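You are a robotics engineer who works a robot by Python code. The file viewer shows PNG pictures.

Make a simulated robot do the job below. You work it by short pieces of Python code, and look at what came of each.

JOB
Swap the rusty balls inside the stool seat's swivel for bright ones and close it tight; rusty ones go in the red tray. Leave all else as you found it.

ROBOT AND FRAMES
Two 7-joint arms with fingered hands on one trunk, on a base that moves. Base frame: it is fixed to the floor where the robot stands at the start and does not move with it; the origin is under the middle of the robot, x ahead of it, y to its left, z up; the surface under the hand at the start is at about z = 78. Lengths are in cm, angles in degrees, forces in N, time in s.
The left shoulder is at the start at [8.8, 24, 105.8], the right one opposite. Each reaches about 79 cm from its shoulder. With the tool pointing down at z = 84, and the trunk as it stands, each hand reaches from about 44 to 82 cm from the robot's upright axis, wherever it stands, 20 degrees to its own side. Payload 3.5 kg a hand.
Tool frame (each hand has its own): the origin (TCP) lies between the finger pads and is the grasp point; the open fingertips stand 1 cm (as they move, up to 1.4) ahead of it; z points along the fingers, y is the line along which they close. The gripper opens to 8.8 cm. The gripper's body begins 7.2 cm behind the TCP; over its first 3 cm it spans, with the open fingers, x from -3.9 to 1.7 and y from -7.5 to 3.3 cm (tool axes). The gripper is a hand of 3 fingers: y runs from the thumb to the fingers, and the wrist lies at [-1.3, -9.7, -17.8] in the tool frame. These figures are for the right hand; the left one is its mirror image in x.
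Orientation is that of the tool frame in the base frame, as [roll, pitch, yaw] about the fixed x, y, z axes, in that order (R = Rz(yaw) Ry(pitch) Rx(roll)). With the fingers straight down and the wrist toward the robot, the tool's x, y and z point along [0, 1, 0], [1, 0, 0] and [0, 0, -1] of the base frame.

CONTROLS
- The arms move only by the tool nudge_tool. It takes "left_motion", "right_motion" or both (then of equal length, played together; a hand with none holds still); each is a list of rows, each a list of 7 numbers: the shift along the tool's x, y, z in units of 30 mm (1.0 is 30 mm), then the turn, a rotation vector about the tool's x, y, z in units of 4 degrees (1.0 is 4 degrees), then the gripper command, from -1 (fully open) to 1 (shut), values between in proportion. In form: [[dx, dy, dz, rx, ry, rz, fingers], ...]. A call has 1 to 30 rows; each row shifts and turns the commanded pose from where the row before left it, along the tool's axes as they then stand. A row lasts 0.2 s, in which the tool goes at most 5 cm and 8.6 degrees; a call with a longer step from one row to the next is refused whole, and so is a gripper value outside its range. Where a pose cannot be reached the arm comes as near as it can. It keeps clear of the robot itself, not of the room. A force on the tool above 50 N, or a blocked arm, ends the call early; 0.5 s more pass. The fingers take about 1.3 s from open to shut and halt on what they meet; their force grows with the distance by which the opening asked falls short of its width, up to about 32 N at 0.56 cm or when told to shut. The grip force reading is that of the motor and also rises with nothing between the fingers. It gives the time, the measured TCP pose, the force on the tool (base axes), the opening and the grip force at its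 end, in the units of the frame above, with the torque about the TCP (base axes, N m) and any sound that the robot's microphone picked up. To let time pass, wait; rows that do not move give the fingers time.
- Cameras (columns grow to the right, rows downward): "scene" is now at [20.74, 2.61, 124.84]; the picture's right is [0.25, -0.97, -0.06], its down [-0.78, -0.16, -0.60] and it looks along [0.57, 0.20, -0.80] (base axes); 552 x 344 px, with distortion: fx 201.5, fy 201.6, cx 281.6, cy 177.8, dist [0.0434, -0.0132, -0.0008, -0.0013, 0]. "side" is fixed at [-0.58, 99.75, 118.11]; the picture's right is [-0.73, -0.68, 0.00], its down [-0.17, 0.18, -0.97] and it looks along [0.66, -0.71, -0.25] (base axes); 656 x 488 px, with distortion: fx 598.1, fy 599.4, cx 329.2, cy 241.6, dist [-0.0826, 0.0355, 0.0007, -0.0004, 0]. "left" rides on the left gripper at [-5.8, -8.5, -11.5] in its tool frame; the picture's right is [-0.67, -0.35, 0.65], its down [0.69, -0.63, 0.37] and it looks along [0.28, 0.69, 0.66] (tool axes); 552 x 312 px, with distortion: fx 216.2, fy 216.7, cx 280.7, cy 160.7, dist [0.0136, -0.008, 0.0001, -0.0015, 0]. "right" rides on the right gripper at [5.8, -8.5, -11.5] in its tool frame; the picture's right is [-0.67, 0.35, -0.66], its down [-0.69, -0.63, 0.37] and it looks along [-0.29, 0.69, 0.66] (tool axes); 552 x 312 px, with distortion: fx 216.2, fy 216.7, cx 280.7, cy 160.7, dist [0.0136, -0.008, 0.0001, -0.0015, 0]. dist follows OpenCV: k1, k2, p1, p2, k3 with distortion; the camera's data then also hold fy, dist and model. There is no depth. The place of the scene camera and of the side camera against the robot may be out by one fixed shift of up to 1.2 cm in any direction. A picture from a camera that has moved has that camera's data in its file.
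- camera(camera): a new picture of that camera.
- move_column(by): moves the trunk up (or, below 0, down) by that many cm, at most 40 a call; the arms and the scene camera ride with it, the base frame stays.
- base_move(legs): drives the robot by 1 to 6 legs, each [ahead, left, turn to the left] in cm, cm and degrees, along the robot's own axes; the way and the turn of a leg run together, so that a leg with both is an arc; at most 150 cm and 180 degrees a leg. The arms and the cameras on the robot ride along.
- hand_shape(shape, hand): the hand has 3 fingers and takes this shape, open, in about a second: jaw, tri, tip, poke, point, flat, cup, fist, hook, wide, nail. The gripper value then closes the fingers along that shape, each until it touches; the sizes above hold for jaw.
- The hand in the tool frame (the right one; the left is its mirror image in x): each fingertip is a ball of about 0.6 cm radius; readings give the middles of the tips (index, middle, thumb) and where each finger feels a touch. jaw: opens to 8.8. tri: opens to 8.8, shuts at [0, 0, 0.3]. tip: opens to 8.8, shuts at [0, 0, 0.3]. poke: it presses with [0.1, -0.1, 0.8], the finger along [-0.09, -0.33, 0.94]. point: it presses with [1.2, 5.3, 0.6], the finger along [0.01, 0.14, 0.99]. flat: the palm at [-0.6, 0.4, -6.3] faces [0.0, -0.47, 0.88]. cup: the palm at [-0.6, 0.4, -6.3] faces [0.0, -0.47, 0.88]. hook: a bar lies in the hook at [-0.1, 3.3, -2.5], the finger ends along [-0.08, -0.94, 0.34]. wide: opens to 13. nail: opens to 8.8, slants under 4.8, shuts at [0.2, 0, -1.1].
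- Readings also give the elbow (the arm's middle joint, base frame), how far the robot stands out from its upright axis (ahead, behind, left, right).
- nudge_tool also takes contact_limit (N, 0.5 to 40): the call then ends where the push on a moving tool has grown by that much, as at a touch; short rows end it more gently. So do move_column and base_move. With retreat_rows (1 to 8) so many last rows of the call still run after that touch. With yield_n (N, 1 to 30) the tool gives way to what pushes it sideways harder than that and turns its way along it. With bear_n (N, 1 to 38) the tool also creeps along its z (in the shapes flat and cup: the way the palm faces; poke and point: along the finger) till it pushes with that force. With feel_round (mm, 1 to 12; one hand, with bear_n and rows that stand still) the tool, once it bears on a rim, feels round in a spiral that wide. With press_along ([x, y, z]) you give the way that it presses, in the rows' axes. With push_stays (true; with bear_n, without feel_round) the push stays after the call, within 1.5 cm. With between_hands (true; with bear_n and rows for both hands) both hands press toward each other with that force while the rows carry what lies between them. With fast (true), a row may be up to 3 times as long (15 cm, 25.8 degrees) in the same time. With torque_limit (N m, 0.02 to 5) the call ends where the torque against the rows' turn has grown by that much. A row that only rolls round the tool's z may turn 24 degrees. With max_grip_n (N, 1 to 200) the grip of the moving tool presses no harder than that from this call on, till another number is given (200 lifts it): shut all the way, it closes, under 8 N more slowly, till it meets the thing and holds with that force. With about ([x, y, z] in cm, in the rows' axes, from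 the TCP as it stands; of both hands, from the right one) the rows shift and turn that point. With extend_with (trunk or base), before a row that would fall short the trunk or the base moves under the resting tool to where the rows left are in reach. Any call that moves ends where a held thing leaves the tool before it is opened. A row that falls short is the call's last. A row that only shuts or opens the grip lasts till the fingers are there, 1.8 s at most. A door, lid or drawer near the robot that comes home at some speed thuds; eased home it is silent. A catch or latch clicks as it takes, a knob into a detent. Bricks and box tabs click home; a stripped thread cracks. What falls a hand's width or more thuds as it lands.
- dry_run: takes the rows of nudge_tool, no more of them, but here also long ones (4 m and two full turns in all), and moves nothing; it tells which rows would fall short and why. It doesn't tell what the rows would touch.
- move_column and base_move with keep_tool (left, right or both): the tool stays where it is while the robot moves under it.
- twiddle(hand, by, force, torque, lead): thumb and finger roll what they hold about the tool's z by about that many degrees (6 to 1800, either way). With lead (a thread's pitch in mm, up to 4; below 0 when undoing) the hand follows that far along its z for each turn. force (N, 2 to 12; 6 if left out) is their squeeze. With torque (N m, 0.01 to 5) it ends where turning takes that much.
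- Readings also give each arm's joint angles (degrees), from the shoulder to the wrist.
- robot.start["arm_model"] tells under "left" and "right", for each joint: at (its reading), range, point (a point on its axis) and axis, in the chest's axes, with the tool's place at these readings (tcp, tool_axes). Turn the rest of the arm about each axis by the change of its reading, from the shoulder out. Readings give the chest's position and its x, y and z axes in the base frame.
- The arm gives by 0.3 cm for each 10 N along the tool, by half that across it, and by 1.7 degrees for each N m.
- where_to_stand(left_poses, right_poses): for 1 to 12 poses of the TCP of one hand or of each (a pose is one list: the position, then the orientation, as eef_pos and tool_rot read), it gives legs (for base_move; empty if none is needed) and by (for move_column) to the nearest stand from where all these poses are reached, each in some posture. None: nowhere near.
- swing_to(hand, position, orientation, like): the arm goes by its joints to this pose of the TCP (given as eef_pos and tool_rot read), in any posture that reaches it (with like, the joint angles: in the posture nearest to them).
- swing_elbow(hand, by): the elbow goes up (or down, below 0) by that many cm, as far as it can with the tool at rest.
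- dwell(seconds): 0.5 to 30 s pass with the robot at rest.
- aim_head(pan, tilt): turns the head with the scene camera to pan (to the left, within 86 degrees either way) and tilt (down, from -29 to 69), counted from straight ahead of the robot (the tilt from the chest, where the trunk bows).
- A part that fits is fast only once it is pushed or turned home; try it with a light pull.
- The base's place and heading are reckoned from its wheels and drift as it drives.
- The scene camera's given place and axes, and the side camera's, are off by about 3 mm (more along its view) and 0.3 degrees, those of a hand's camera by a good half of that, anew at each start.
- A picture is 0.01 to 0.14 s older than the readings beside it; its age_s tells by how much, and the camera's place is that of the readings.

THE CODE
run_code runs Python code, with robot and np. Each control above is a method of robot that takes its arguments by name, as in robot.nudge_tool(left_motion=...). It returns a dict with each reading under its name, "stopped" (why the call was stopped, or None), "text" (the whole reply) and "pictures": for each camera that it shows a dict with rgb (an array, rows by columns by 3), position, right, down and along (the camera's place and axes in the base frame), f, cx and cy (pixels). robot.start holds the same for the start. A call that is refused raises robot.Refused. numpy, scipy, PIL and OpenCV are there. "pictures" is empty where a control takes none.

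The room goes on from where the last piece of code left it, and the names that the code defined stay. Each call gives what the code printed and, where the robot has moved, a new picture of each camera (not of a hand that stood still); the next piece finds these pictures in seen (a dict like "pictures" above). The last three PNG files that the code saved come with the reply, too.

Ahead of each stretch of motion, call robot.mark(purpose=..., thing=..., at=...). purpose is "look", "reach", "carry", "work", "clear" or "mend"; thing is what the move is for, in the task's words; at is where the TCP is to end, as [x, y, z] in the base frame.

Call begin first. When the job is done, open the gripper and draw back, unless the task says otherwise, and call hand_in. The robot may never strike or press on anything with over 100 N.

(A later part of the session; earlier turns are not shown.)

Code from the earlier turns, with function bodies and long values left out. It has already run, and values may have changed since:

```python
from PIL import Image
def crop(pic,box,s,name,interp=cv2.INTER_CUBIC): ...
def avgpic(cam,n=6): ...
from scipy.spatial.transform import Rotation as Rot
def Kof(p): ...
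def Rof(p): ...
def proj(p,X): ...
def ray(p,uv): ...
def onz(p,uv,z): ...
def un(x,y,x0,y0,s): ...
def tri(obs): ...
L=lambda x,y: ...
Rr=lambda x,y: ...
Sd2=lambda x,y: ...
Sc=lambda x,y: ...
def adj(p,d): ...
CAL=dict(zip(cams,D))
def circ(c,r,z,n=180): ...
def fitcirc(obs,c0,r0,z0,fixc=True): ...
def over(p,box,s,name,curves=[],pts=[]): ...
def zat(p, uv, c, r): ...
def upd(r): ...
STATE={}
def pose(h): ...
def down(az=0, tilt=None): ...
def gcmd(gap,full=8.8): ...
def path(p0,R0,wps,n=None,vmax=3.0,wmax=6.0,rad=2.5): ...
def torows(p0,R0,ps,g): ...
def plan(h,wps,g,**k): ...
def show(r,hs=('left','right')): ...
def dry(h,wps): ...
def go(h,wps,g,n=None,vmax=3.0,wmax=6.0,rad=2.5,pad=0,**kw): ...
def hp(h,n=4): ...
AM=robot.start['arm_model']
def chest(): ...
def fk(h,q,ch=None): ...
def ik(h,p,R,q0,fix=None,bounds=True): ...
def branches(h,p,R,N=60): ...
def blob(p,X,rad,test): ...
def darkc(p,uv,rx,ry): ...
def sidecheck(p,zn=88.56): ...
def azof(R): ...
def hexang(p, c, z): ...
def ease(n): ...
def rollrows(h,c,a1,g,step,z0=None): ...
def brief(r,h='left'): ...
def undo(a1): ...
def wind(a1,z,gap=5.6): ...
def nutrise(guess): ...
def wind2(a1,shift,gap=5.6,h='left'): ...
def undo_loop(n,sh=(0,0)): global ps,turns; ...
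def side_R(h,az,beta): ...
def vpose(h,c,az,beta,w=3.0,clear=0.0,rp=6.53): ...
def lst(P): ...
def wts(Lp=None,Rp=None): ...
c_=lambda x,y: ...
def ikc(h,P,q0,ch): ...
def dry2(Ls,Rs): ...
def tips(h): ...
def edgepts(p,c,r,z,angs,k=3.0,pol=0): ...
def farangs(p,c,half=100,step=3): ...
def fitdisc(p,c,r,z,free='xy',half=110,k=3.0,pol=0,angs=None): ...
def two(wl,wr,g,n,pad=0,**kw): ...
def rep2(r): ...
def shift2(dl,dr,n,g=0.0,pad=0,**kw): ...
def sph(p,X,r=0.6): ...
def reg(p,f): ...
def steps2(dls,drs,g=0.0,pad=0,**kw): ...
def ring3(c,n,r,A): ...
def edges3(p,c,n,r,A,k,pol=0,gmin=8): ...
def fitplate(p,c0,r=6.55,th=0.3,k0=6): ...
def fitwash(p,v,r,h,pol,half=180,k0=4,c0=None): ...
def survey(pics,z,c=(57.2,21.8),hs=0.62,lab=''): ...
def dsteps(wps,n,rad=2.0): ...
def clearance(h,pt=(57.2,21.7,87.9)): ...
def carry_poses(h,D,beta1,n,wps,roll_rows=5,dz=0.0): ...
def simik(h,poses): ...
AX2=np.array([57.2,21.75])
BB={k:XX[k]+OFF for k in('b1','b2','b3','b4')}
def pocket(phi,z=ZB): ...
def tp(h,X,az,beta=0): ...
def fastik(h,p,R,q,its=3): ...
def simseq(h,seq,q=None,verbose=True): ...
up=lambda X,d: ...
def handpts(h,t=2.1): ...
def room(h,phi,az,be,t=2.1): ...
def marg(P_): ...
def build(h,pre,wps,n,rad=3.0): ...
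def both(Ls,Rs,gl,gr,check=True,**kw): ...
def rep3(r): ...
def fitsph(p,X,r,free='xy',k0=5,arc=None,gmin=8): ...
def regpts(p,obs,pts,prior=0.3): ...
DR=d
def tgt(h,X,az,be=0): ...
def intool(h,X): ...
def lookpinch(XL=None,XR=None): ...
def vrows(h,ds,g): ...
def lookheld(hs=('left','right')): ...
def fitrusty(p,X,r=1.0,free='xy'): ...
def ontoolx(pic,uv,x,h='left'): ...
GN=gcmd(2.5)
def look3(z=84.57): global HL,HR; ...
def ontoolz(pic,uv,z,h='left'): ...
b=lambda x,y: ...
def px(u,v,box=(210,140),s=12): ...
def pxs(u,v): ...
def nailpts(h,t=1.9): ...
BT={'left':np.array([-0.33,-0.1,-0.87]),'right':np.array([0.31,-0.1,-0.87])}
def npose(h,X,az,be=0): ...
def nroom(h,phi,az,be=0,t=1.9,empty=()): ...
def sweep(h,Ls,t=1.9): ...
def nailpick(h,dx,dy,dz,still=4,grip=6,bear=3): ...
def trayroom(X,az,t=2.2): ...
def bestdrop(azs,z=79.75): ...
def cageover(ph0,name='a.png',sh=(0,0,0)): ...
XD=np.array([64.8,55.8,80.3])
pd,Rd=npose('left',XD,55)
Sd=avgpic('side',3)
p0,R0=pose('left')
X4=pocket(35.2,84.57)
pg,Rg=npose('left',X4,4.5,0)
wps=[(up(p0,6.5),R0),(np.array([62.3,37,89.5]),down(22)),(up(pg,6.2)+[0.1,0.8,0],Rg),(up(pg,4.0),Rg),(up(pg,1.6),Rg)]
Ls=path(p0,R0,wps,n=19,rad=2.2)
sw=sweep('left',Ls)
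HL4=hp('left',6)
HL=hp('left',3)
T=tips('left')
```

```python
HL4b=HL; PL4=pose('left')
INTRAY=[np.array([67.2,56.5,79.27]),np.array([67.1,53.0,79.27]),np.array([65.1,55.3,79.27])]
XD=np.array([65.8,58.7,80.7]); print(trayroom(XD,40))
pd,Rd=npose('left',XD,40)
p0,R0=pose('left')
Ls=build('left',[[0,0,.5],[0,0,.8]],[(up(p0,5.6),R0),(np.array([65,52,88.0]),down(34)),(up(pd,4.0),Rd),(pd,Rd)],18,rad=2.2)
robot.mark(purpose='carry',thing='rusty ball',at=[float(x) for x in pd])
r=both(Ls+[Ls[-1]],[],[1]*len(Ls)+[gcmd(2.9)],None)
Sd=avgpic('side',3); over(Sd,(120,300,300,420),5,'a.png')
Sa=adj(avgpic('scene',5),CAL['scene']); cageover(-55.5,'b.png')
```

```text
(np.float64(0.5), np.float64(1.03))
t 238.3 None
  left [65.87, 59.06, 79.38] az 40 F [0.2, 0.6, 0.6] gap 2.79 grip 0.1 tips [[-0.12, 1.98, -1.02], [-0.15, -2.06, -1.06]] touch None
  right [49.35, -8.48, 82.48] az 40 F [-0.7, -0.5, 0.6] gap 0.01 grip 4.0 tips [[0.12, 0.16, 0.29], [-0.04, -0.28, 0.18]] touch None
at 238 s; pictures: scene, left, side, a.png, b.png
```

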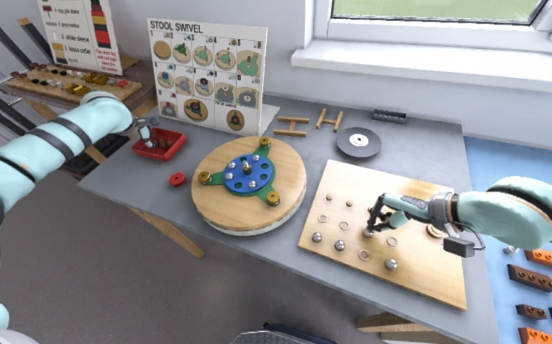

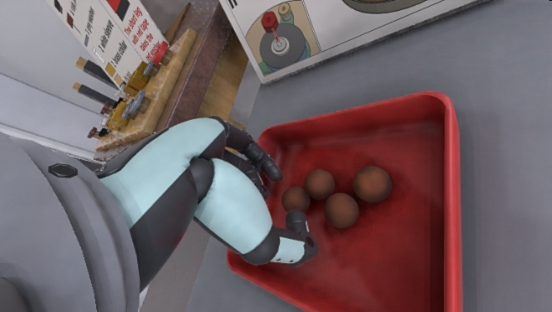

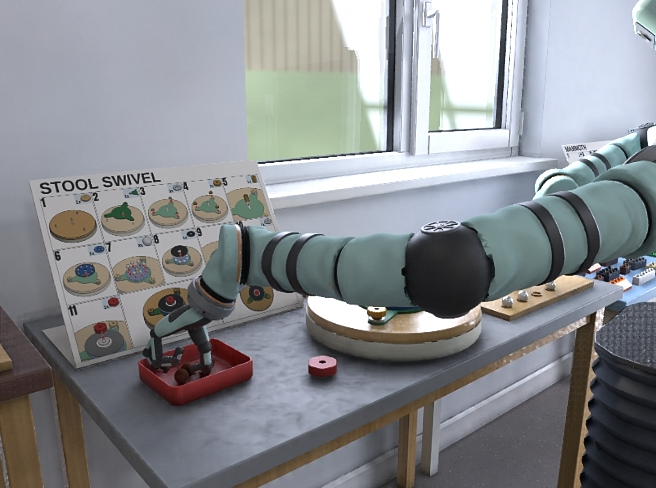

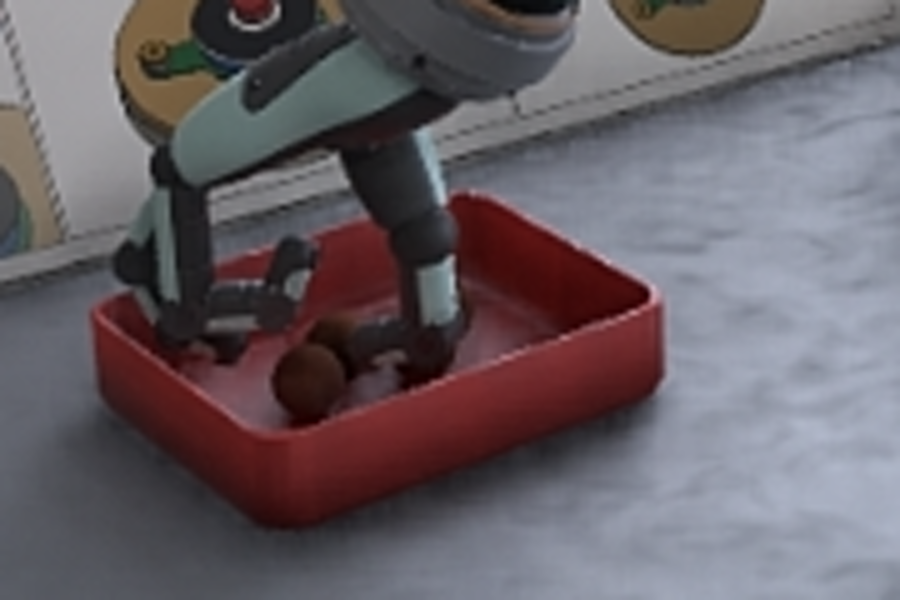

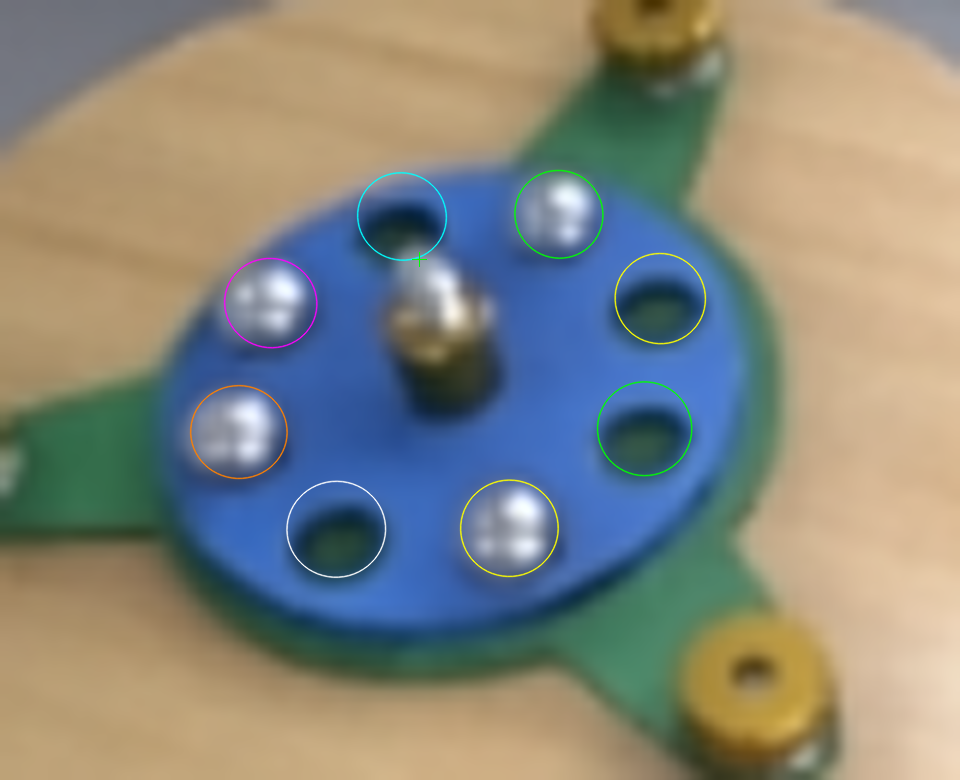

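```python
print(AM['right']['range'])
def rtrip(b,raz,rb,phi,paz,pb):
    pk,Rk=npose('right',BB[b],raz,rb); pp,Rp=npose('right',pocket(phi,85.0),paz,pb)
    return [(b,[(up(pk,5),Rk),(pk,Rk)]),('p%d'%phi,[(up(pk,5),Rk),(up(pp,5.5),Rp),(pp,Rp)]),('up',[(up(pp,5.5),Rp)])]
seq=rtrip('b3',40,27,-100.5,42,0)+rtrip('b4',45,28,-55.5,-24,0)+rtrip('b2',50,27,169.5,27,0)+rtrip('b1',50,25,34.5,4,0)
simseq('right',seq)
v,m=fitrusty(HL4b,pocket(35,84.57),0.97); print(v,m,PL4[1].inv().apply(v[:3]-PL4[0]))
v,m=fitrusty(HL4b,pocket(35,84.57),0.97,'xyr'); print(v,m)
```

```text
[[-66.0, 170.0], [-23.0, 147.0], [-147.0, 147.0], [2.0, 144.0], [-164.0, 164.0], [-164.0, 164.0], [-172.0, 172.0]]
  b3       [  77.   71.  -83.  124. -118.   31. -142.] margin 16 (j4) elbow [ 37. -46. 105.] low 105
  p-100    [ 109.   18.  -89.   86. -136.   63. -134.] margin 17 (j4) elbow [ 47. -18. 109.] low 105
  up       [ 114.   20.  -85.   88. -130.   66. -138.] margin 29 (j5) elbow [ 47. -19. 112.] low 109
  b4       [  76.   82.  -88.  133. -106.   24. -156.] margin 8 (j4) elbow [ 33. -50. 107.] low 107
  p-55     [ 115.   -5.  -92.   54. -144.  104. -103.] margin 6 (j4) elbow [ 43.  -7. 108.] low 108
  up       [ 121.   -2.  -89.   56. -141.  108. -107.] margin 18 (j2) elbow [ 43.  -7. 112.] low 109
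  b2       [  79.   61.  -84.  126. -123.   35. -142.] margin 14 (j4) elbow [ 40. -43. 103.] low 103
  p169     [ 113.    4.  -89.   79. -143.   77. -118.] margin 15 (j4) elbow [ 45. -11. 109.] low 103
  up       [ 118.    7.  -85.   81. -138.   81. -123.] margin 22 (j5) elbow [ 45. -11. 113.] low 110
  b1       [  82.   51.  -83.  122. -131.   42. -135.] margin 19 (j4) elbow [ 43. -39. 102.] low 102
  p34      [ 114.  -11.  -88.   41. -137.   81. -123.] margin 12 (j2) elbow [ 41.  -4. 107.] low 102
  up       [ 120.   -8.  -86.   43. -135.   86. -126.] margin 12 (j2) elbow [ 41.  -5. 110.] low 107
[61.074 24.339 84.57   0.97 ] 0.25 [-0.287 -0.036 -0.891]
[61.071 24.319 84.57   0.948] 0.16
at 238 s; pictures: none, as the robot has not moved
```

```python
def nroom2(h,phi,az,be,z=84.95,t=1.9,empty=()):
    p,R=npose(h,pocket(phi,z),az,be); H=nailpts(h,t); X=p+R.apply(H[:,:3])
    cyl=lambda c,r,z:np.min(np.hypot(np.clip(np.linalg.norm(X[:,:2]-c[:2],axis=1)-r,0,None),np.clip(X[:,2]-z,0,None))-H[:,3])
    nb=min([np.min(np.linalg.norm(X-pocket(phi+d,84.57),axis=1)-.97-H[:,3]) for d in(45,-45) if d not in empty]+[9])
    return np.round([min(cyl(AX2,1.05,86.4),cyl(AX2,.4,87.9)),nb],2)
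q0=np.array(STATE['right_joint angles'],float)
for phi,em,rngs in((-100.5,(45,),[(10,60)]),(-55.5,(),[(-40,-10),(20,60)]),(169.5,(),[(15,45),(-50,-20)]),(34.5,(),[(-10,20),(50,80)])):
    for lo,hi in rngs:
        for be in(0,10,20):
            az=max(range(lo,hi),key=lambda a:min(nroom2('right',phi,a,be,empty=em).min(),0.9)+a*1e-4)
            pp,Rp=npose('right',pocket(phi,84.95),az,be)
            w,q=simseq('right',[('x',[(up(pose('right')[0],3),pose('right')[1]),(up(pp,5.5),Rp),(pp,Rp)])],verbose=False)
            print(phi,'az',az,'be',be,nroom2('right',phi,az,be,empty=em),'margin %.0f'%w,q.round(0),fk('right',q)[2][3].round(0))
```

```text
-100.5 az 45 be 0 [0.94 2.17] margin 16 [ 109.   18.  -89.   86. -133.   60. -137.] [ 47. -18. 109.]
-100.5 az 49 be 10 [0.93 2.32] margin 16 [ 104.   21.  -86.   84. -121.   51. -144.] [ 48. -21. 107.]
-100.5 az 51 be 20 [0.92 2.41] margin 16 [ 100.   23.  -82.   81. -107.   45. -155.] [ 48. -22. 105.]
-55.5 az -24 be 0 [0.62 0.59] margin 16 [ 116.   -5.  -92.   54. -142.  104. -102.] [ 43.  -6. 109.]
-55.5 az -26 be 10 [0.68 0.64] margin 11 [ 112.    1.  -88.   65. -151.  102.  -89.] [ 45.  -9. 108.]
-55.5 az -27 be 20 [0.66 0.64] margin 3 [ 106.    5.  -85.   75. -161.  101.  -79.] [ 46. -12. 106.]
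-55.5 az 36 be 0 [ 3.42 -0.01] margin 16 [ 109.   14.  -89.   77. -133.   63. -134.] [ 47. -16. 109.]
-55.5 az 37 be 10 [3.43 0.03] margin 16 [ 105.   18.  -86.   77. -127.   55. -135.] [ 48. -19. 107.]
-55.5 az 37 be 20 [3.47 0.08] margin 16 [ 100.   20.  -83.   77. -120.   48. -137.] [ 48. -21. 105.]
169.5 az 29 be 0 [0.38 0.35] margin 16 [ 113.    5.  -89.   80. -142.   75. -119.] [ 45. -11. 109.]
169.5 az 33 be 10 [0.26 0.22] margin 16 [ 107.   10.  -86.   83. -140.   65. -118.] [ 47. -14. 107.]
169.5 az 37 be 20 [0.07 0.08] margin 16 [ 102.   14.  -82.   84. -134.   55. -121.] [ 47. -17. 105.]
169.5 az -38 be 0 [0.47 0.48] margin 2 [ 120.  -21.  -92.   38. -141.  117.  -98.] [ 37.   0. 108.]
169.5 az -32 be 10 [0.34 0.35] margin 7 [ 115.  -11.  -87.   61. -152.  113.  -84.] [ 41.  -4. 108.]
169.5 az -27 be 20 [0.25 0.23] margin 0 [ 110.   -4.  -85.   75. -164.  109.  -76.] [ 43.  -8. 106.]
34.5 az 3 be 0 [0.6  0.61] margin 11 [ 114.  -12.  -89.   40. -137.   82. -122.] [ 41.  -4. 107.]
34.5 az 0 be 10 [0.51 0.5 ] margin 16 [ 110.   -5.  -86.   52. -143.   78. -108.] [ 43.  -7. 107.]
34.5 az -5 be 20 [0.31 0.28] margin 12 [ 106.   -1.  -82.   61. -152.   77.  -95.] [ 44. -10. 105.]
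34.5 az 66 be 0 [0.62 0.59] margin -21 [ 107.    0.  -83.   45.  -99.   52. -193.] [ 45. -10. 106.]
34.5 az 64 be 10 [0.68 0.64] margin -29 [ 105.   -1.  -79.   38.  -90.   55. -201.] [ 44. -10. 105.]
34.5 az 63 be 20 [0.66 0.64] margin -40 [ 103.   -5.  -74.   27.  -82.   61. -212.] [ 43.  -8. 104.]
at 238 s; pictures: none, as the robot has not moved
```

```python
pk,Rk=npose('right',BB['b3'],40,27)
robot.mark(purpose='reach',thing='bright ball',at=[float(x) for x in pk])
r=upd(robot.hand_shape(shape='nail',hand='right')); rep3(r)
pl,Rl=pose('left'); pr,Rr=pose('right')
hov=pk-Rk.apply([0,0,1.5])
print(pr,pk,hov)
Ls=path(pl,Rl,[(up(pl,7),Rl),(np.array([65,52,91.0]),down(25))],n=9,rad=3)
Rs=[(pr,Rr)]*2+path(pr,Rr,[(hov,Rk)],n=7)
r=both(Ls,Rs,gcmd(2.9),[-.6,-.2,.15,.35]+[GN]*5)
HR=hp('right',4); T=tips('right')
over(HR,(172,120,352,290),6,'a.png',[sph(HR,BB['b3']+DR,.97),sph(HR,T[0],.5),sph(HR,T[2],.5)])
```

```text
t 239.2 None
  left [65.87, 59.07, 79.38] az 40 F [0.1, -0.9, 0.7] gap 2.86 grip 0.1 tips [[-0.12, 1.98, -1.02], [-0.15, -2.06, -1.06]] touch None
  right [49.35, -8.49, 82.48] az 40 F [1.1, 0.1, 0.2] gap 7.83 grip 0.1 tips [[-0.06, 4.33, 0.36], [0.0, -4.81, 0.31]] touch None
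[49.35 -8.49 82.48] [49.124 -8.174 79.338] [49.561 -8.695 80.675]
t 241.7 None
  left [64.85, 52.03, 91.2] az 25 F [0.5, -1.0, 0.5] gap 2.86 grip 0.1 tips [[-0.14, 2.08, -0.96], [-0.15, -2.06, -1.06]] touch None
  right [49.62, -8.92, 80.63] az 40 F [-0.7, 0.0, 0.4] gap 2.53 grip 0.1 tips [[0.22, 1.72, -1.07], [0.12, -1.93, -1.2]] touch None
at 242 s; pictures: scene, right, left, side, a.png
```

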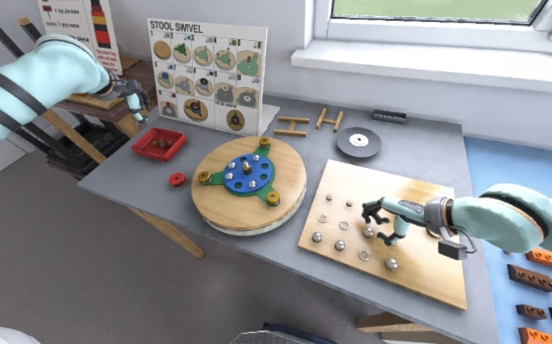

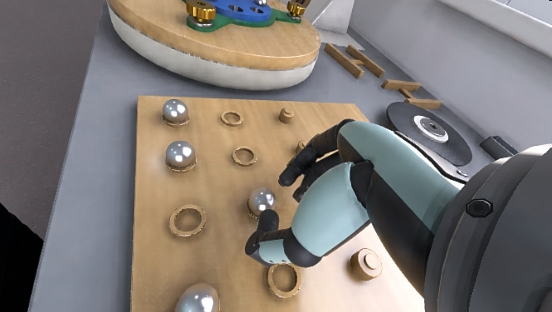

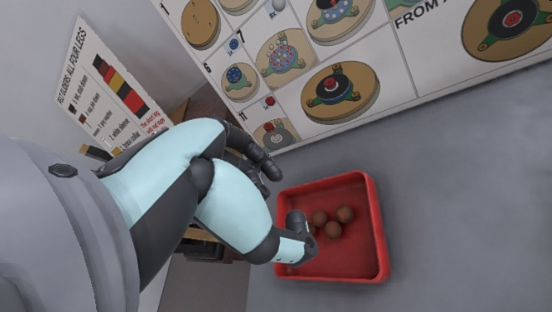

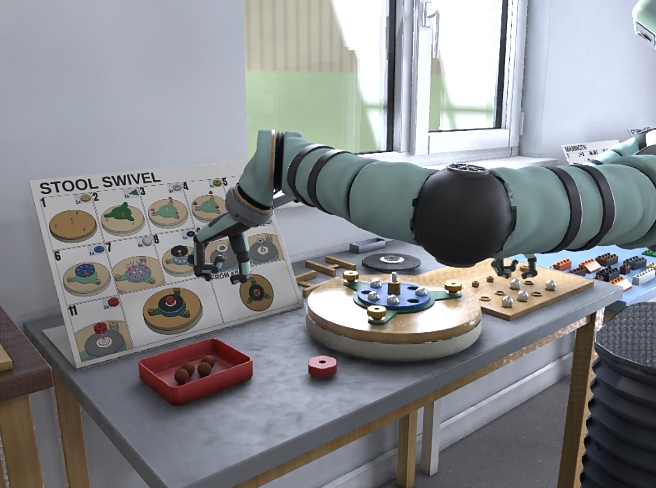

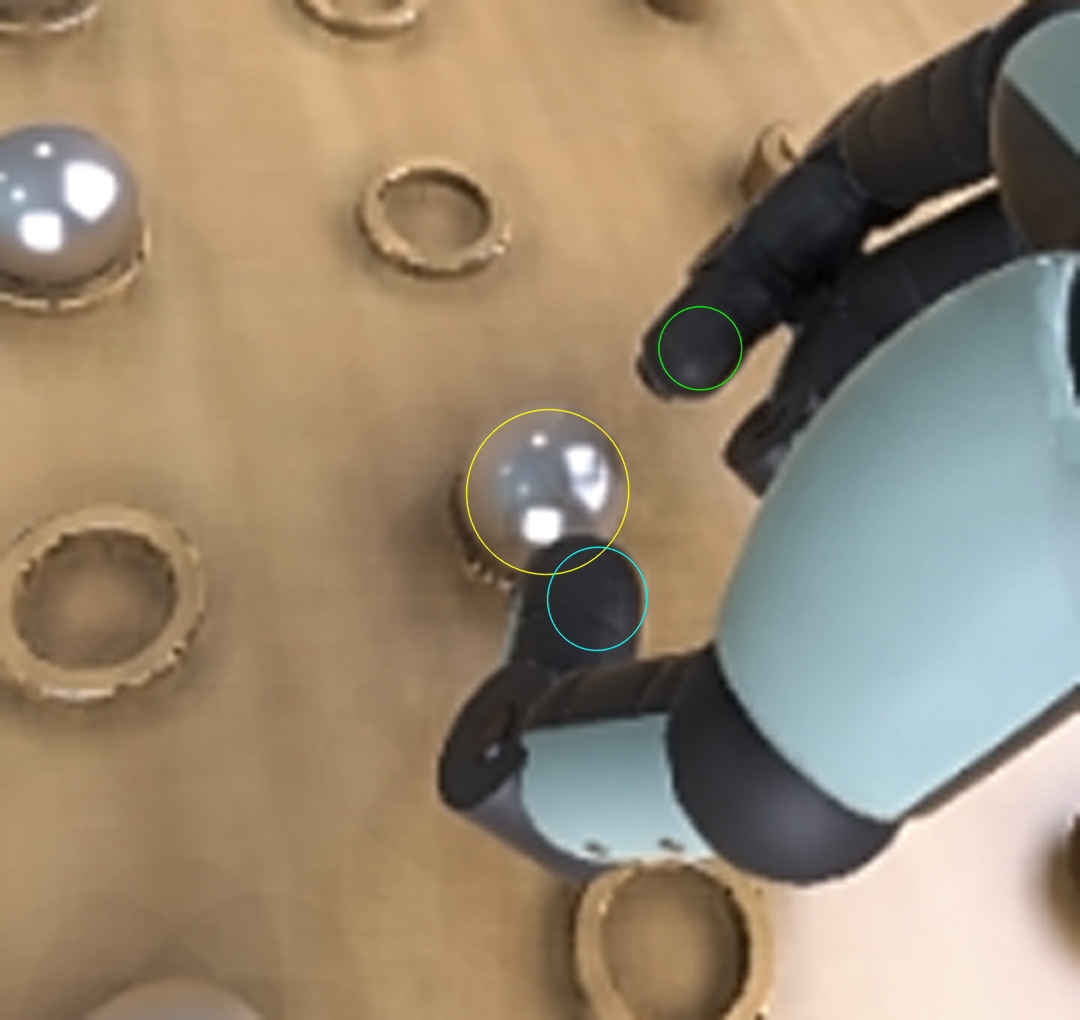

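```python
def totool(pic,uv,z,P):
    p,R=P; o=R.inv().apply(pic['position']-p); d=R.inv().apply(ray(pic,uv)); return o+d*(z-o[2])/d[2]
# pose belonging to HL4
PH4=(np.array([61.08,24.48,85.39]),PL4[1])
Rc=Rot.from_matrix(Rof(HL4).T)*Rot.from_matrix(Rof(HL4b).T).inv(); PH4=(HL4['position']-Rc.apply(HL4b['position']-PL4[0]),Rc*PL4[1]); print(PH4[0])
L=lambda u,v:np.array([200+(u+.5)/6-.5,120+(v+.5)/6-.5]); Rr_=lambda u,v:np.array([172+(u+.5)/6-.5,120+(v+.5)/6-.5])
for nm,a,b,z in(('screw1',(477,828),(671,843),-3.2),('screw2',(553,832),(596,848),-2.2),('thumbtop',(563,514),(584,535),-1.4),('idxnail',(500,352),(641,368),-0.6),('idxbottom',(460,378),(685,398),-1.1)):
    A=totool(HL4,L(*a),z,PH4); B=totool(HR,Rr_(*b),z,pose('right')); print(nm,A.round(2),B.round(2),'diff',(B-A*[-1,1,1]).round(2))
v,m=fitsph(HR,BB['b3']+DR,0.96,'xy',k0=3); p,R=pose('right'); print(v,m,R.inv().apply(v[:3]-p))
for b in('b1','b2'):
    w,m=fitsph(HR,BB[b]+DR,0.96,'xyr',k0=3); print(b,w,m,w[:3]-BB[b])
q=dict(HR); q['rgb']=np.clip((HR['rgb']/255.)**0.6*255,0,255).astype(np.uint8)
over(q,(230,160,310,240),12,'a.png',[sph(HR,v[:3],.96)])
q=dict(HL4); q['rgb']=np.clip((HL4['rgb']/255.)**0.6*255,0,255).astype(np.uint8)
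c=over(q,(252,157,332,237),12,None); Image.fromarray(c[:,::-1]).save('b.png')
```

```text
[61.115 24.414 85.358]
screw1 [ 0.39 -4.24 -3.2 ] [-0.29 -4.42 -3.2 ] diff [ 0.11 -0.19  0.  ]
screw2 [ 0.4  -4.19 -2.2 ] [-0.32 -4.38 -2.2 ] diff [ 0.08 -0.18  0.  ]
thumbtop [-0.63 -1.33 -1.4 ] [ 0.67 -1.62 -1.4 ] diff [ 0.04 -0.29  0.  ]
idxnail [-0.46  1.6  -0.6 ] [ 0.57  1.24 -0.6 ] diff [ 0.11 -0.36  0.  ]
idxbottom [-0.07  1.29 -1.1 ] [ 0.13  0.94 -1.1 ] diff [ 0.05 -0.35  0.  ]
[49.161 -8.48  80.128  0.96 ] 0.19 [ 0.339 -0.067  0.733]
b1 [45.572  2.031 80.134  1.041] 0.26 [-0.016 -0.142 -0.126]
b2 [44.939 -2.807 80.121  0.994] 0.13 [ 0.055 -0.047 -0.126]
at 242 s; pictures: a.png, b.png
```

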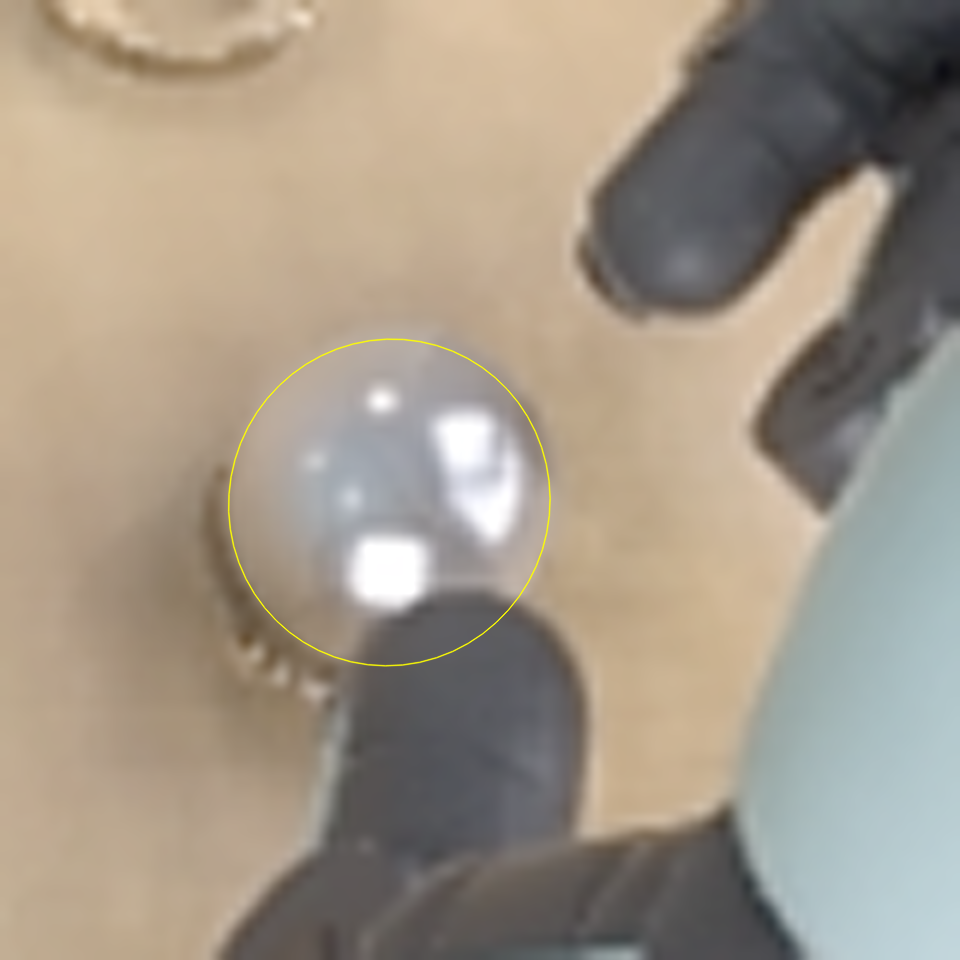

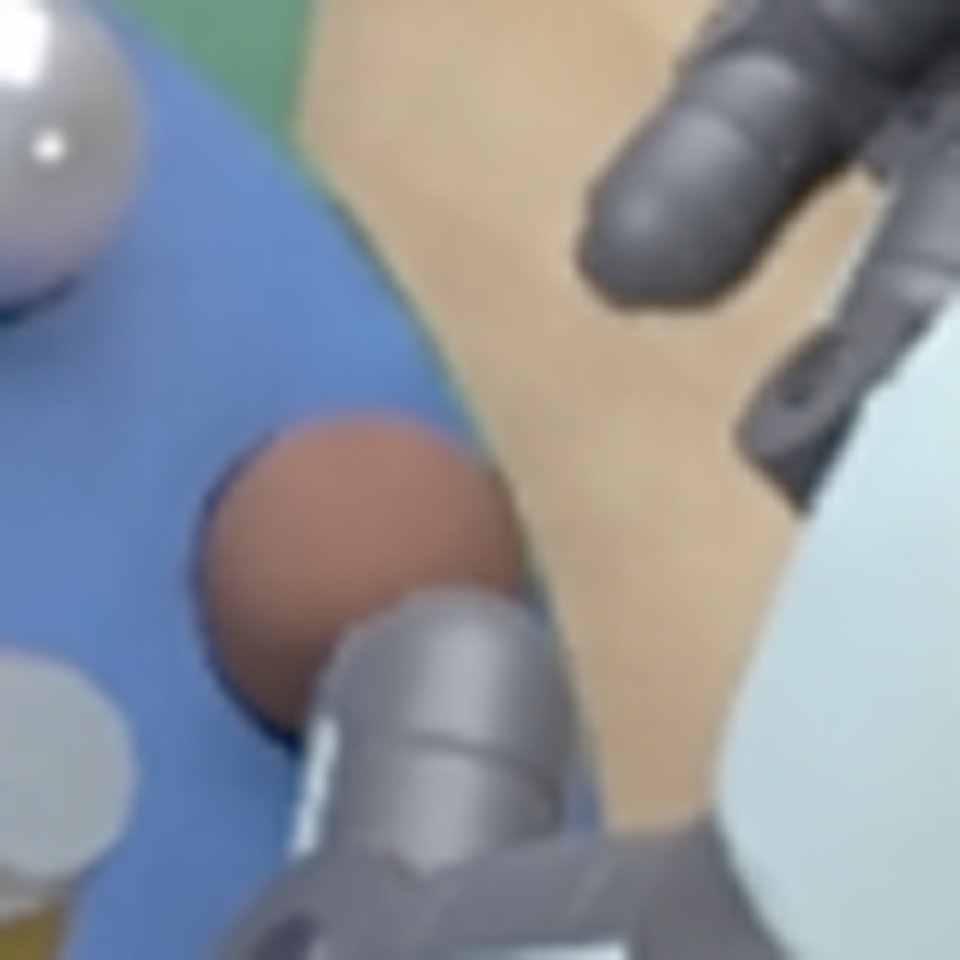

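```python
BTR=np.array([0.33,-0.17,-0.8])
def boardpick(d):
    d=np.array(d,float)
    rows=[np.r_[d*[.6,.6,.35]/3,0,0,0,GN],np.r_[d*[.4,.4,.4]/3,0,0,0,GN],np.r_[d*[0,0,.25]/3,0,0,0,GN],[0,0,0,0,0,0,GN],[0,0,0,0,0,0,1],[0,0,0,0,0,0,1]]
    r=upd(robot.nudge_tool(right_motion=[[float(x) for x in w] for w in rows],max_grip_n=6)); rep3(r); return r
p,R=pose('right'); d=R.inv().apply(v[:3]-p)-BTR; print(d)
robot.mark(purpose='reach',thing='bright ball',at=[float(x) for x in p+R.apply(d)])
r=boardpick(d)
HR=hp('right',3); p,R=pose('right')
q=dict(HR); q['rgb']=np.clip((HR['rgb']/255.)**0.6*255,0,255).astype(np.uint8)
c1=over(q,(230,160,310,240),8,None,[sph(HR,p+R.apply(BTR),.96)])
q=dict(HL4b); q['rgb']=np.clip((HL4b['rgb']/255.)**0.6*255,0,255).astype(np.uint8)
REFL=over(q,(252,157,332,237),8,None)[:,::-1]; Image.fromarray(np.hstack([c1,REFL])).save('a.png')
```

```text
[0.009 0.103 1.533]
t 244.0 None
  left [64.85, 52.06, 91.19] az 25 F [0.12, 0.16, -0.22] gap 2.86 grip 0.0 tips [[-0.14, 2.08, -0.96], [-0.15, -2.06, -1.06]] touch None
  right [49.35, -8.12, 79.36] az 40 F [-0.1, 0.11, 0.28] gap 1.6 grip 6.1 tips [[0.24, 1.27, -1.13], [0.21, -1.48, -1.31]] touch [[0.16, 0.98, -0.95], None, [0.22, -1.12, -1.1]]
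at 244 s; pictures: scene, right, side, a.png
```

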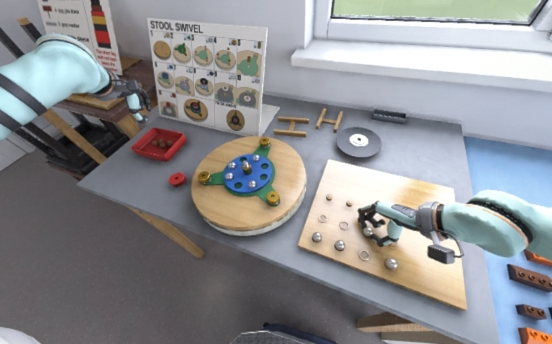

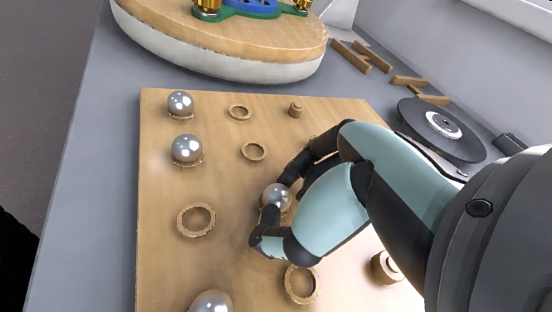

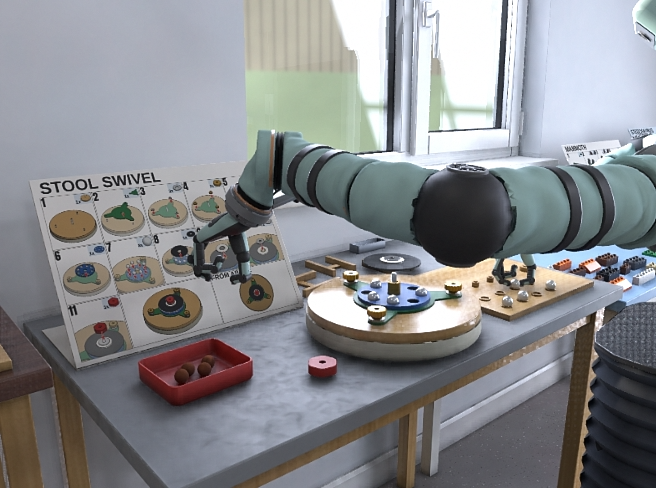

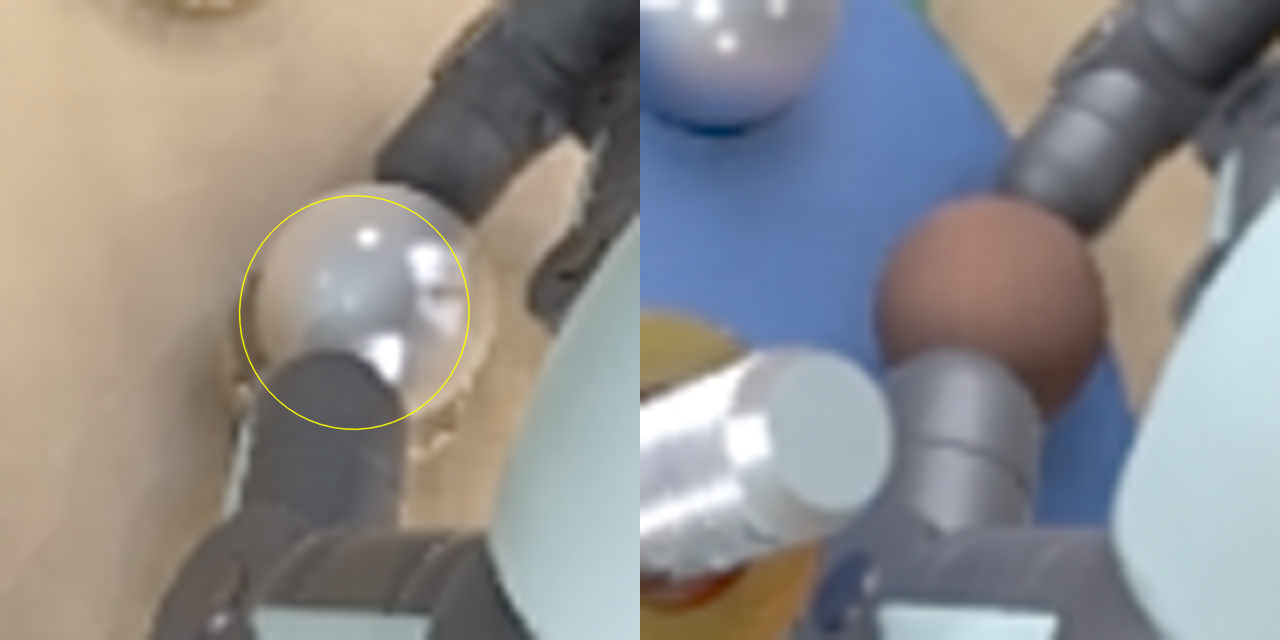

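```python
p0,R0=pose('right')
BT['right']=np.array([0.2,-0.1,-1.0])
pp,Rp=npose('right',pocket(-100.5,84.95),45,10)
Rs=build('right',[[0,0,.5],[0,0,.9]],[(up(p0,7.5),R0),(np.array([55,11,88.3]),side_R('right',44,13)),(up(pp,3.6),Rp),(up(pp,1.2),Rp)],15,rad=3)
sw=sweep('right',[(p0,R0)]+Rs,1.4); print(sw)
robot.mark(purpose='carry',thing='bright ball',at=[float(x) for x in pp])
r=both([],Rs,None,1)
HR=hp('right',3); p,R=pose('right')
def pk_circ(phi,z=84.3,r=1.05,sh=(0,0,0)):
    t=np.linspace(0,2*np.pi,50); return pocket(phi,z)+sh+r*np.c_[np.cos(t),np.sin(t),0*t]
def big(c,r,z,sh=(0,0,0)):
    t=np.linspace(0,2*np.pi,100); return np.r_[c[:2],z]+sh+r*np.c_[np.cos(t),np.sin(t),0*t]
over(HR,(170,90,370,270),5,'a.png',[pk_circ(a) for a in(-100.5,-55.5,34.5,169.5)]+[big(AX2,6.15,84.3),big(AX2,1.05,86.4)]+[sph(HR,pocket(a,84.57),.96) for a in(-145.5,124.5,79.5,-10.5)]+[sph(HR,p+R.apply(BT['right']),.96)])
```

```text
[9.0, 9.0, 9.0, 9.0, 9.0, 9.0, 9.0, 8.3, 6.6, 5.7, 5.4, 5.1, 4.1, 3.4, 2.5, 1.5, 1.2]
t 247.9 None
  left [64.86, 52.07, 91.19] az 25 F [0.1, -0.2, 0.5] gap 2.86 grip 0.1 tips [[-0.14, 2.08, -0.96], [-0.15, -2.06, -1.06]] touch None
  right [56.45, 17.34, 85.14] az 45 F [0.4, 0.1, -0.2] gap 1.41 grip 6.0 tips [[0.21, 1.22, -0.97], [0.22, -1.51, -1.23]] touch [[0.21, 0.9, -1.05], None, [0.18, -1.1, -1.06]]
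at 248 s; pictures: scene, right, side, a.png
```

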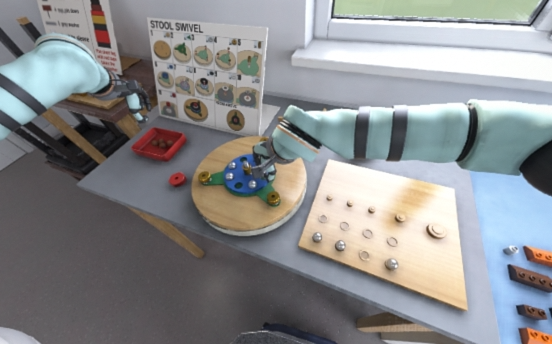

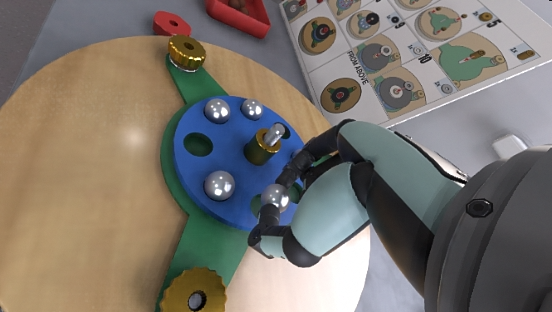

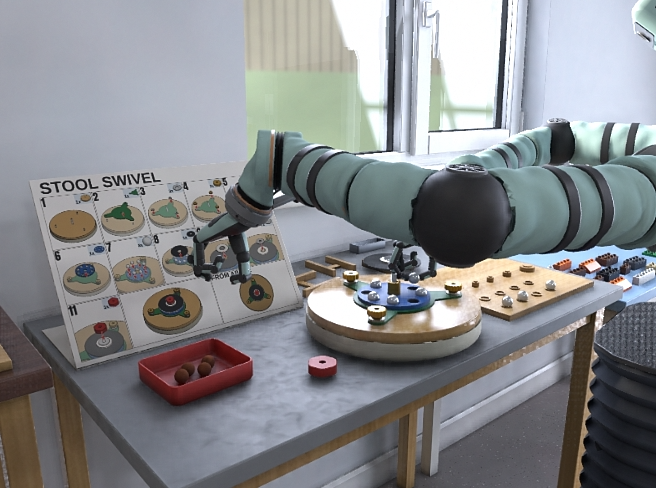

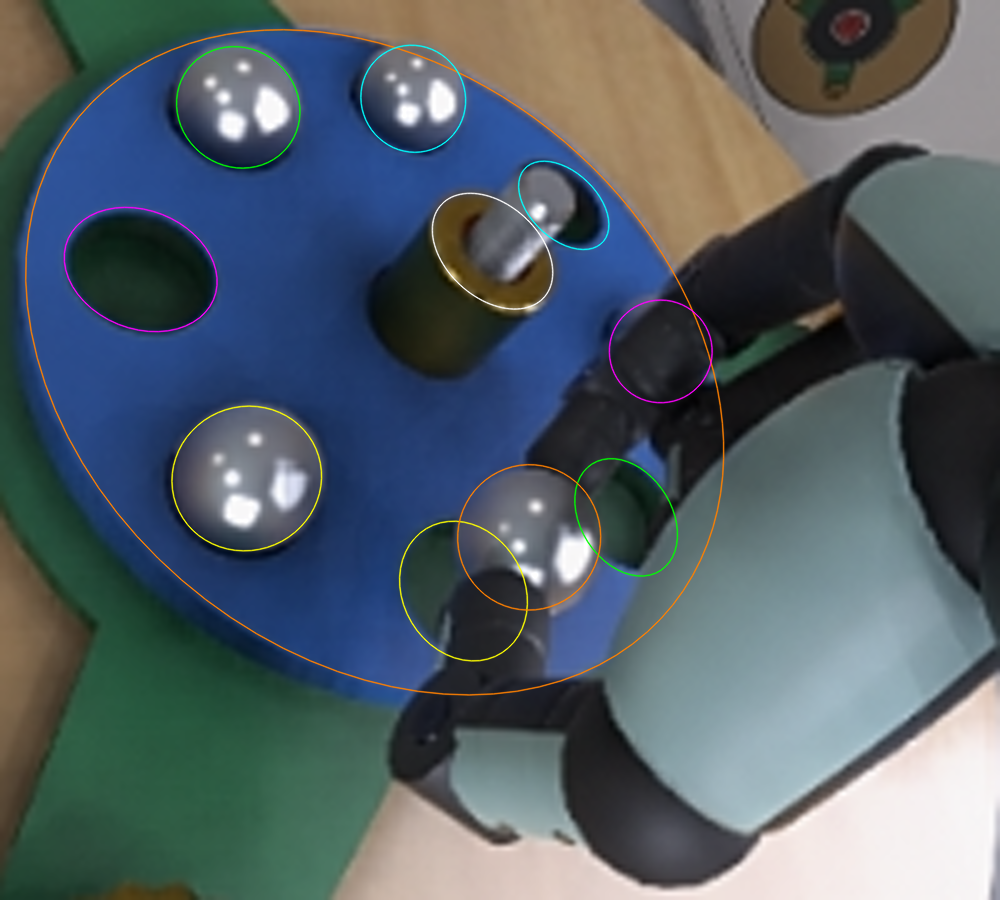

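```python
def setball(phi,sh=(0,0,0),z=84.92):
    p,R=pose('right'); B=p+R.apply(BT['right']); dW=pocket(phi,z)+sh-B; print('shift',dW.round(2)); d=R.inv().apply(dW); dh=R.inv().apply(dW*[1,1,0]); dv=d-dh
    rows=[np.r_[(dh*.7+dv*.4)/3,0,0,0,1],np.r_[(dh*.3+dv*.4)/3,0,0,0,1],np.r_[dv*.2/3,0,0,0,1],[0,0,0,0,0,0,1],[0,0,0,0,0,0,GN]]
    robot.mark(purpose='carry',thing='bright ball',at=[float(x) for x in p+dW])
    r=upd(robot.nudge_tool(right_motion=[[float(x) for x in w] for w in rows])); rep3(r); return r
r=setball(-100.5)
HR=hp('right',3); p,R=pose('right')
over(HR,(170,90,370,270),5,'a.png',[sph(HR,pocket(a,84.57),.96) for a in(-100.5,-145.5,124.5,79.5,-10.5)]+[pk_circ(a) for a in(-55.5,34.5,169.5)])
```

```text
shift [-0.01 -0.09 -1.24]
t 250.8 None
  left [64.86, 52.08, 91.17] az 25 F [0.06, -0.16, 0.06] gap 2.86 grip 0.0 tips [[-0.14, 2.08, -0.96], [-0.15, -2.06, -1.06]] touch None
  right [56.33, 17.05, 83.89] az 45 F [-0.05, 0.17, 0.07] gap 2.37 grip 0.0 tips [[0.24, 1.78, -1.08], [0.07, -1.87, -1.12]] touch None
at 251 s; pictures: scene, right, side, a.png
```

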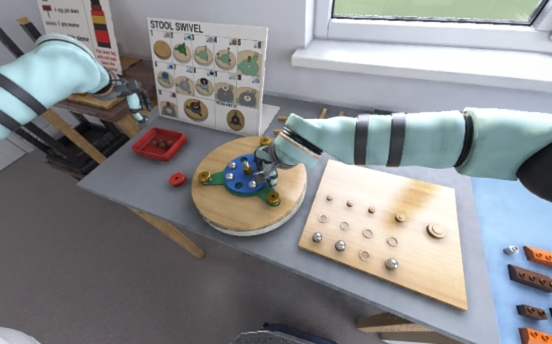

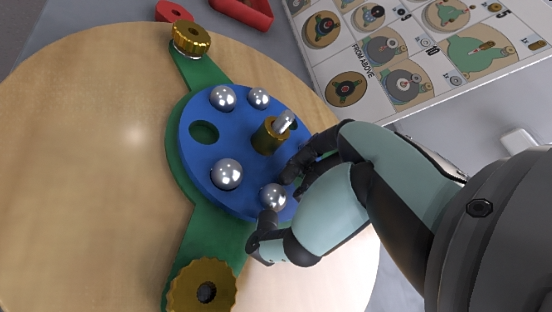

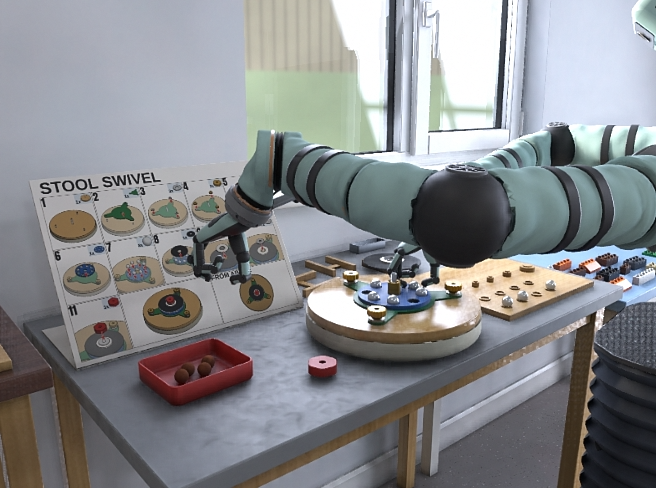

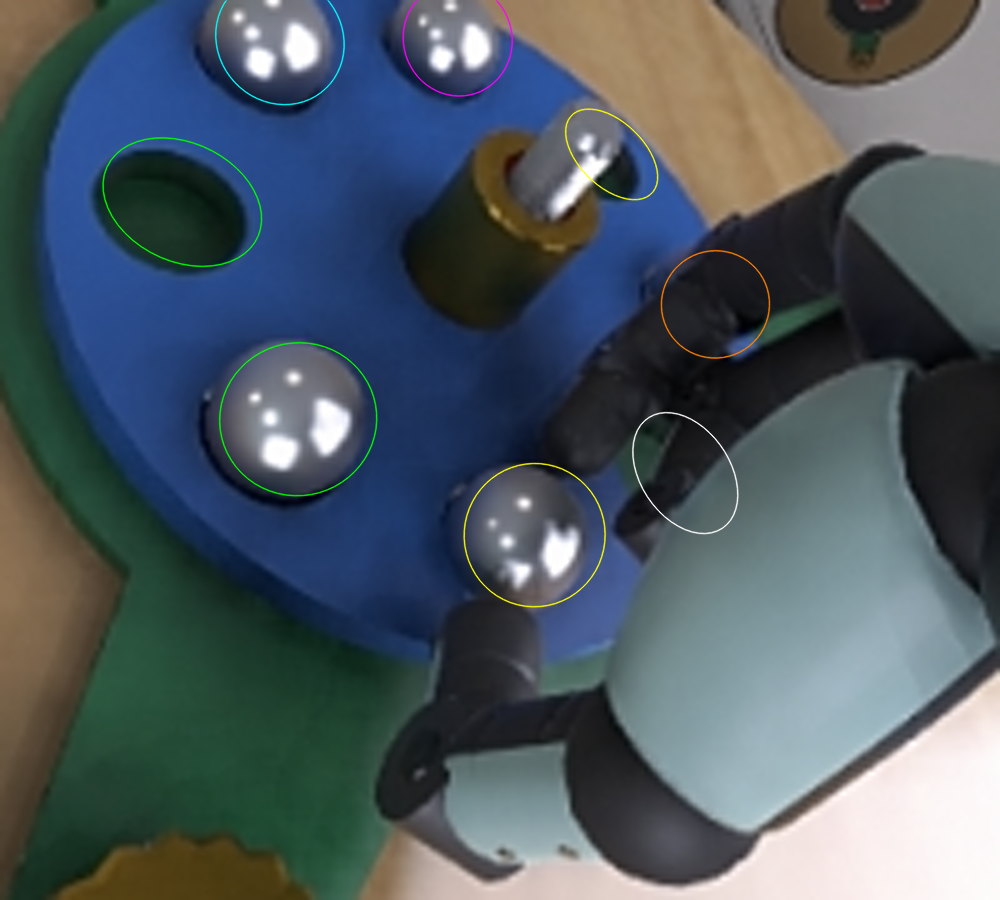

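```python
def toboard(b,az,be,via,n=17):
    p0,R0=pose('right'); pk,Rk=npose('right',BB[b],az,be); hov=pk-Rk.apply([0,0,1.65])
    wps=[(up(p0,5.0),R0)]+via+[(hov-Rk.apply([0,0,3.0]),Rk),(hov,Rk)]
    w,q=simseq('right',[(b,wps)])
    Rs=build('right',[[0,0,.7]],wps,n,rad=2.5); sw=sweep('right',[(p0,R0)]+Rs); print(sw)
    return Rs,pk,w,min(sw)
def lookb(b):
    global HR
    HR=hp('right',4); T=tips('right'); p,R=pose('right')
    q=dict(HR); q['rgb']=np.clip((HR['rgb']/255.)**0.6*255,0,255).astype(np.uint8)
    v,m=fitsph(HR,BB[b]+[0.04,-0.12,-0.126],0.98,'xy',k0=4); d=R.inv().apply(v[:3]-p)-BTR; print(v,m,'shift',d)
    over(q,(220,150,320,250),10,'a.png',[sph(HR,v[:3],.98),sph(HR,BB[b]+[0.04,-0.12,-0.126],.98)]); return d
Rs,pk,w,s=toboard('b4',45,28,[(np.array([52,4,88.0]),side_R('right',45,20))])
if w>4 and s>0.4:
    robot.mark(purpose='reach',thing='bright ball',at=[float(x) for x in pk])
    r=both([],Rs,None,GN)
    if r: d=lookb('b4')
```

```text
b4       [  74.   84.  -83.  133. -100.   27. -163.] margin 3 (j7) elbow [ 32. -50. 108.] low 108
[0.9, 1.0, 1.3, 2.1, 3.6, 4.1, 4.6, 5.1, 5.6, 5.8, 6.7, 8.3, 9.0, 9.0, 9.0, 9.0, 9.0, 9.0]
at 251 s; pictures: none, as the robot has not moved
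```

```python
p0,R0=pose('right')
for az in(20,28,35,40):
    for be in(20,28,34):
        pk,Rk=npose('right',BB['b4'],az,be); hov=pk-Rk.apply([0,0,1.65]); pp,Rp=npose('right',pocket(-55.5,84.95),-25,3)
        w,q=simseq('right',[('a',[(up(p0,5),R0),(np.array([52,4,88.0]),side_R('right',(45+az)/2,20)),(hov-Rk.apply([0,0,3]),Rk),(pk,Rk)])],verbose=False)
        w2,q2=simseq('right',[('b',[(up(pk,3),Rk),(np.array([52,2,88.0]),side_R('right',(az-25)/2,15)),(up(pp,4),Rp),(pp,Rp)])],q=q,verbose=False)
        print(az,be,'%.0f %.0f'%(w,w2),q.round(0),q2.round(0))
```

```text
20 20 -6 -5 [  71.   80.  -84.  146. -170.   54. -100.] [ 110.   -3.  -85.   57. -154.  108. -102.]
20 28 -1 -3 [  63.   82.  -79.  144. -165.   42.  -97.] [ 110.   -3.  -84.   57. -156.  109. -103.]
20 34 1 -1 [  58.   84.  -75.  141. -160.   32.  -96.] [ 109.   -4.  -84.   57. -157.  110. -104.]
28 20 -1 -2 [  71.   81.  -83.  144. -159.   45. -110.] [ 110.   -3.  -85.   57. -154.  108. -102.]
28 28 2 0 [  65.   83.  -79.  141. -150.   33. -111.] [ 110.   -3.  -84.   57. -155.  109. -103.]
28 34 6 1 [  62.   84.  -77.  138. -141.   25. -114.] [ 109.   -4.  -84.   57. -157.  109. -103.]
35 20 2 0 [  72.   82.  -83.  141. -148.   39. -121.] [ 110.   -3.  -85.   57. -154.  108. -102.]
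35 28 6 3 [  68.   83.  -82.  137. -134.   28. -127.] [ 110.   -3.  -85.   57. -155.  109. -103.]
35 34 9 3 [  68.   84.  -83.  135. -119.   20. -135.] [ 110.   -3.  -85.   57. -155.  109. -103.]
40 20 4 2 [  73.   82.  -84.  139. -139.   35. -131.] [ 111.   -3.  -85.   57. -154.  108. -102.]
40 28 8 5 [  71.   83.  -84.  135. -121.   26. -141.] [ 110.   -3.  -85.   57. -154.  108. -102.]
40 34 2 5 [  70.   83.  -84.  132. -101.   20. -156.] [ 111.   -3.  -86.   57. -152.  107. -101.]
at 251 s; pictures: none, as the robot has not moved
```

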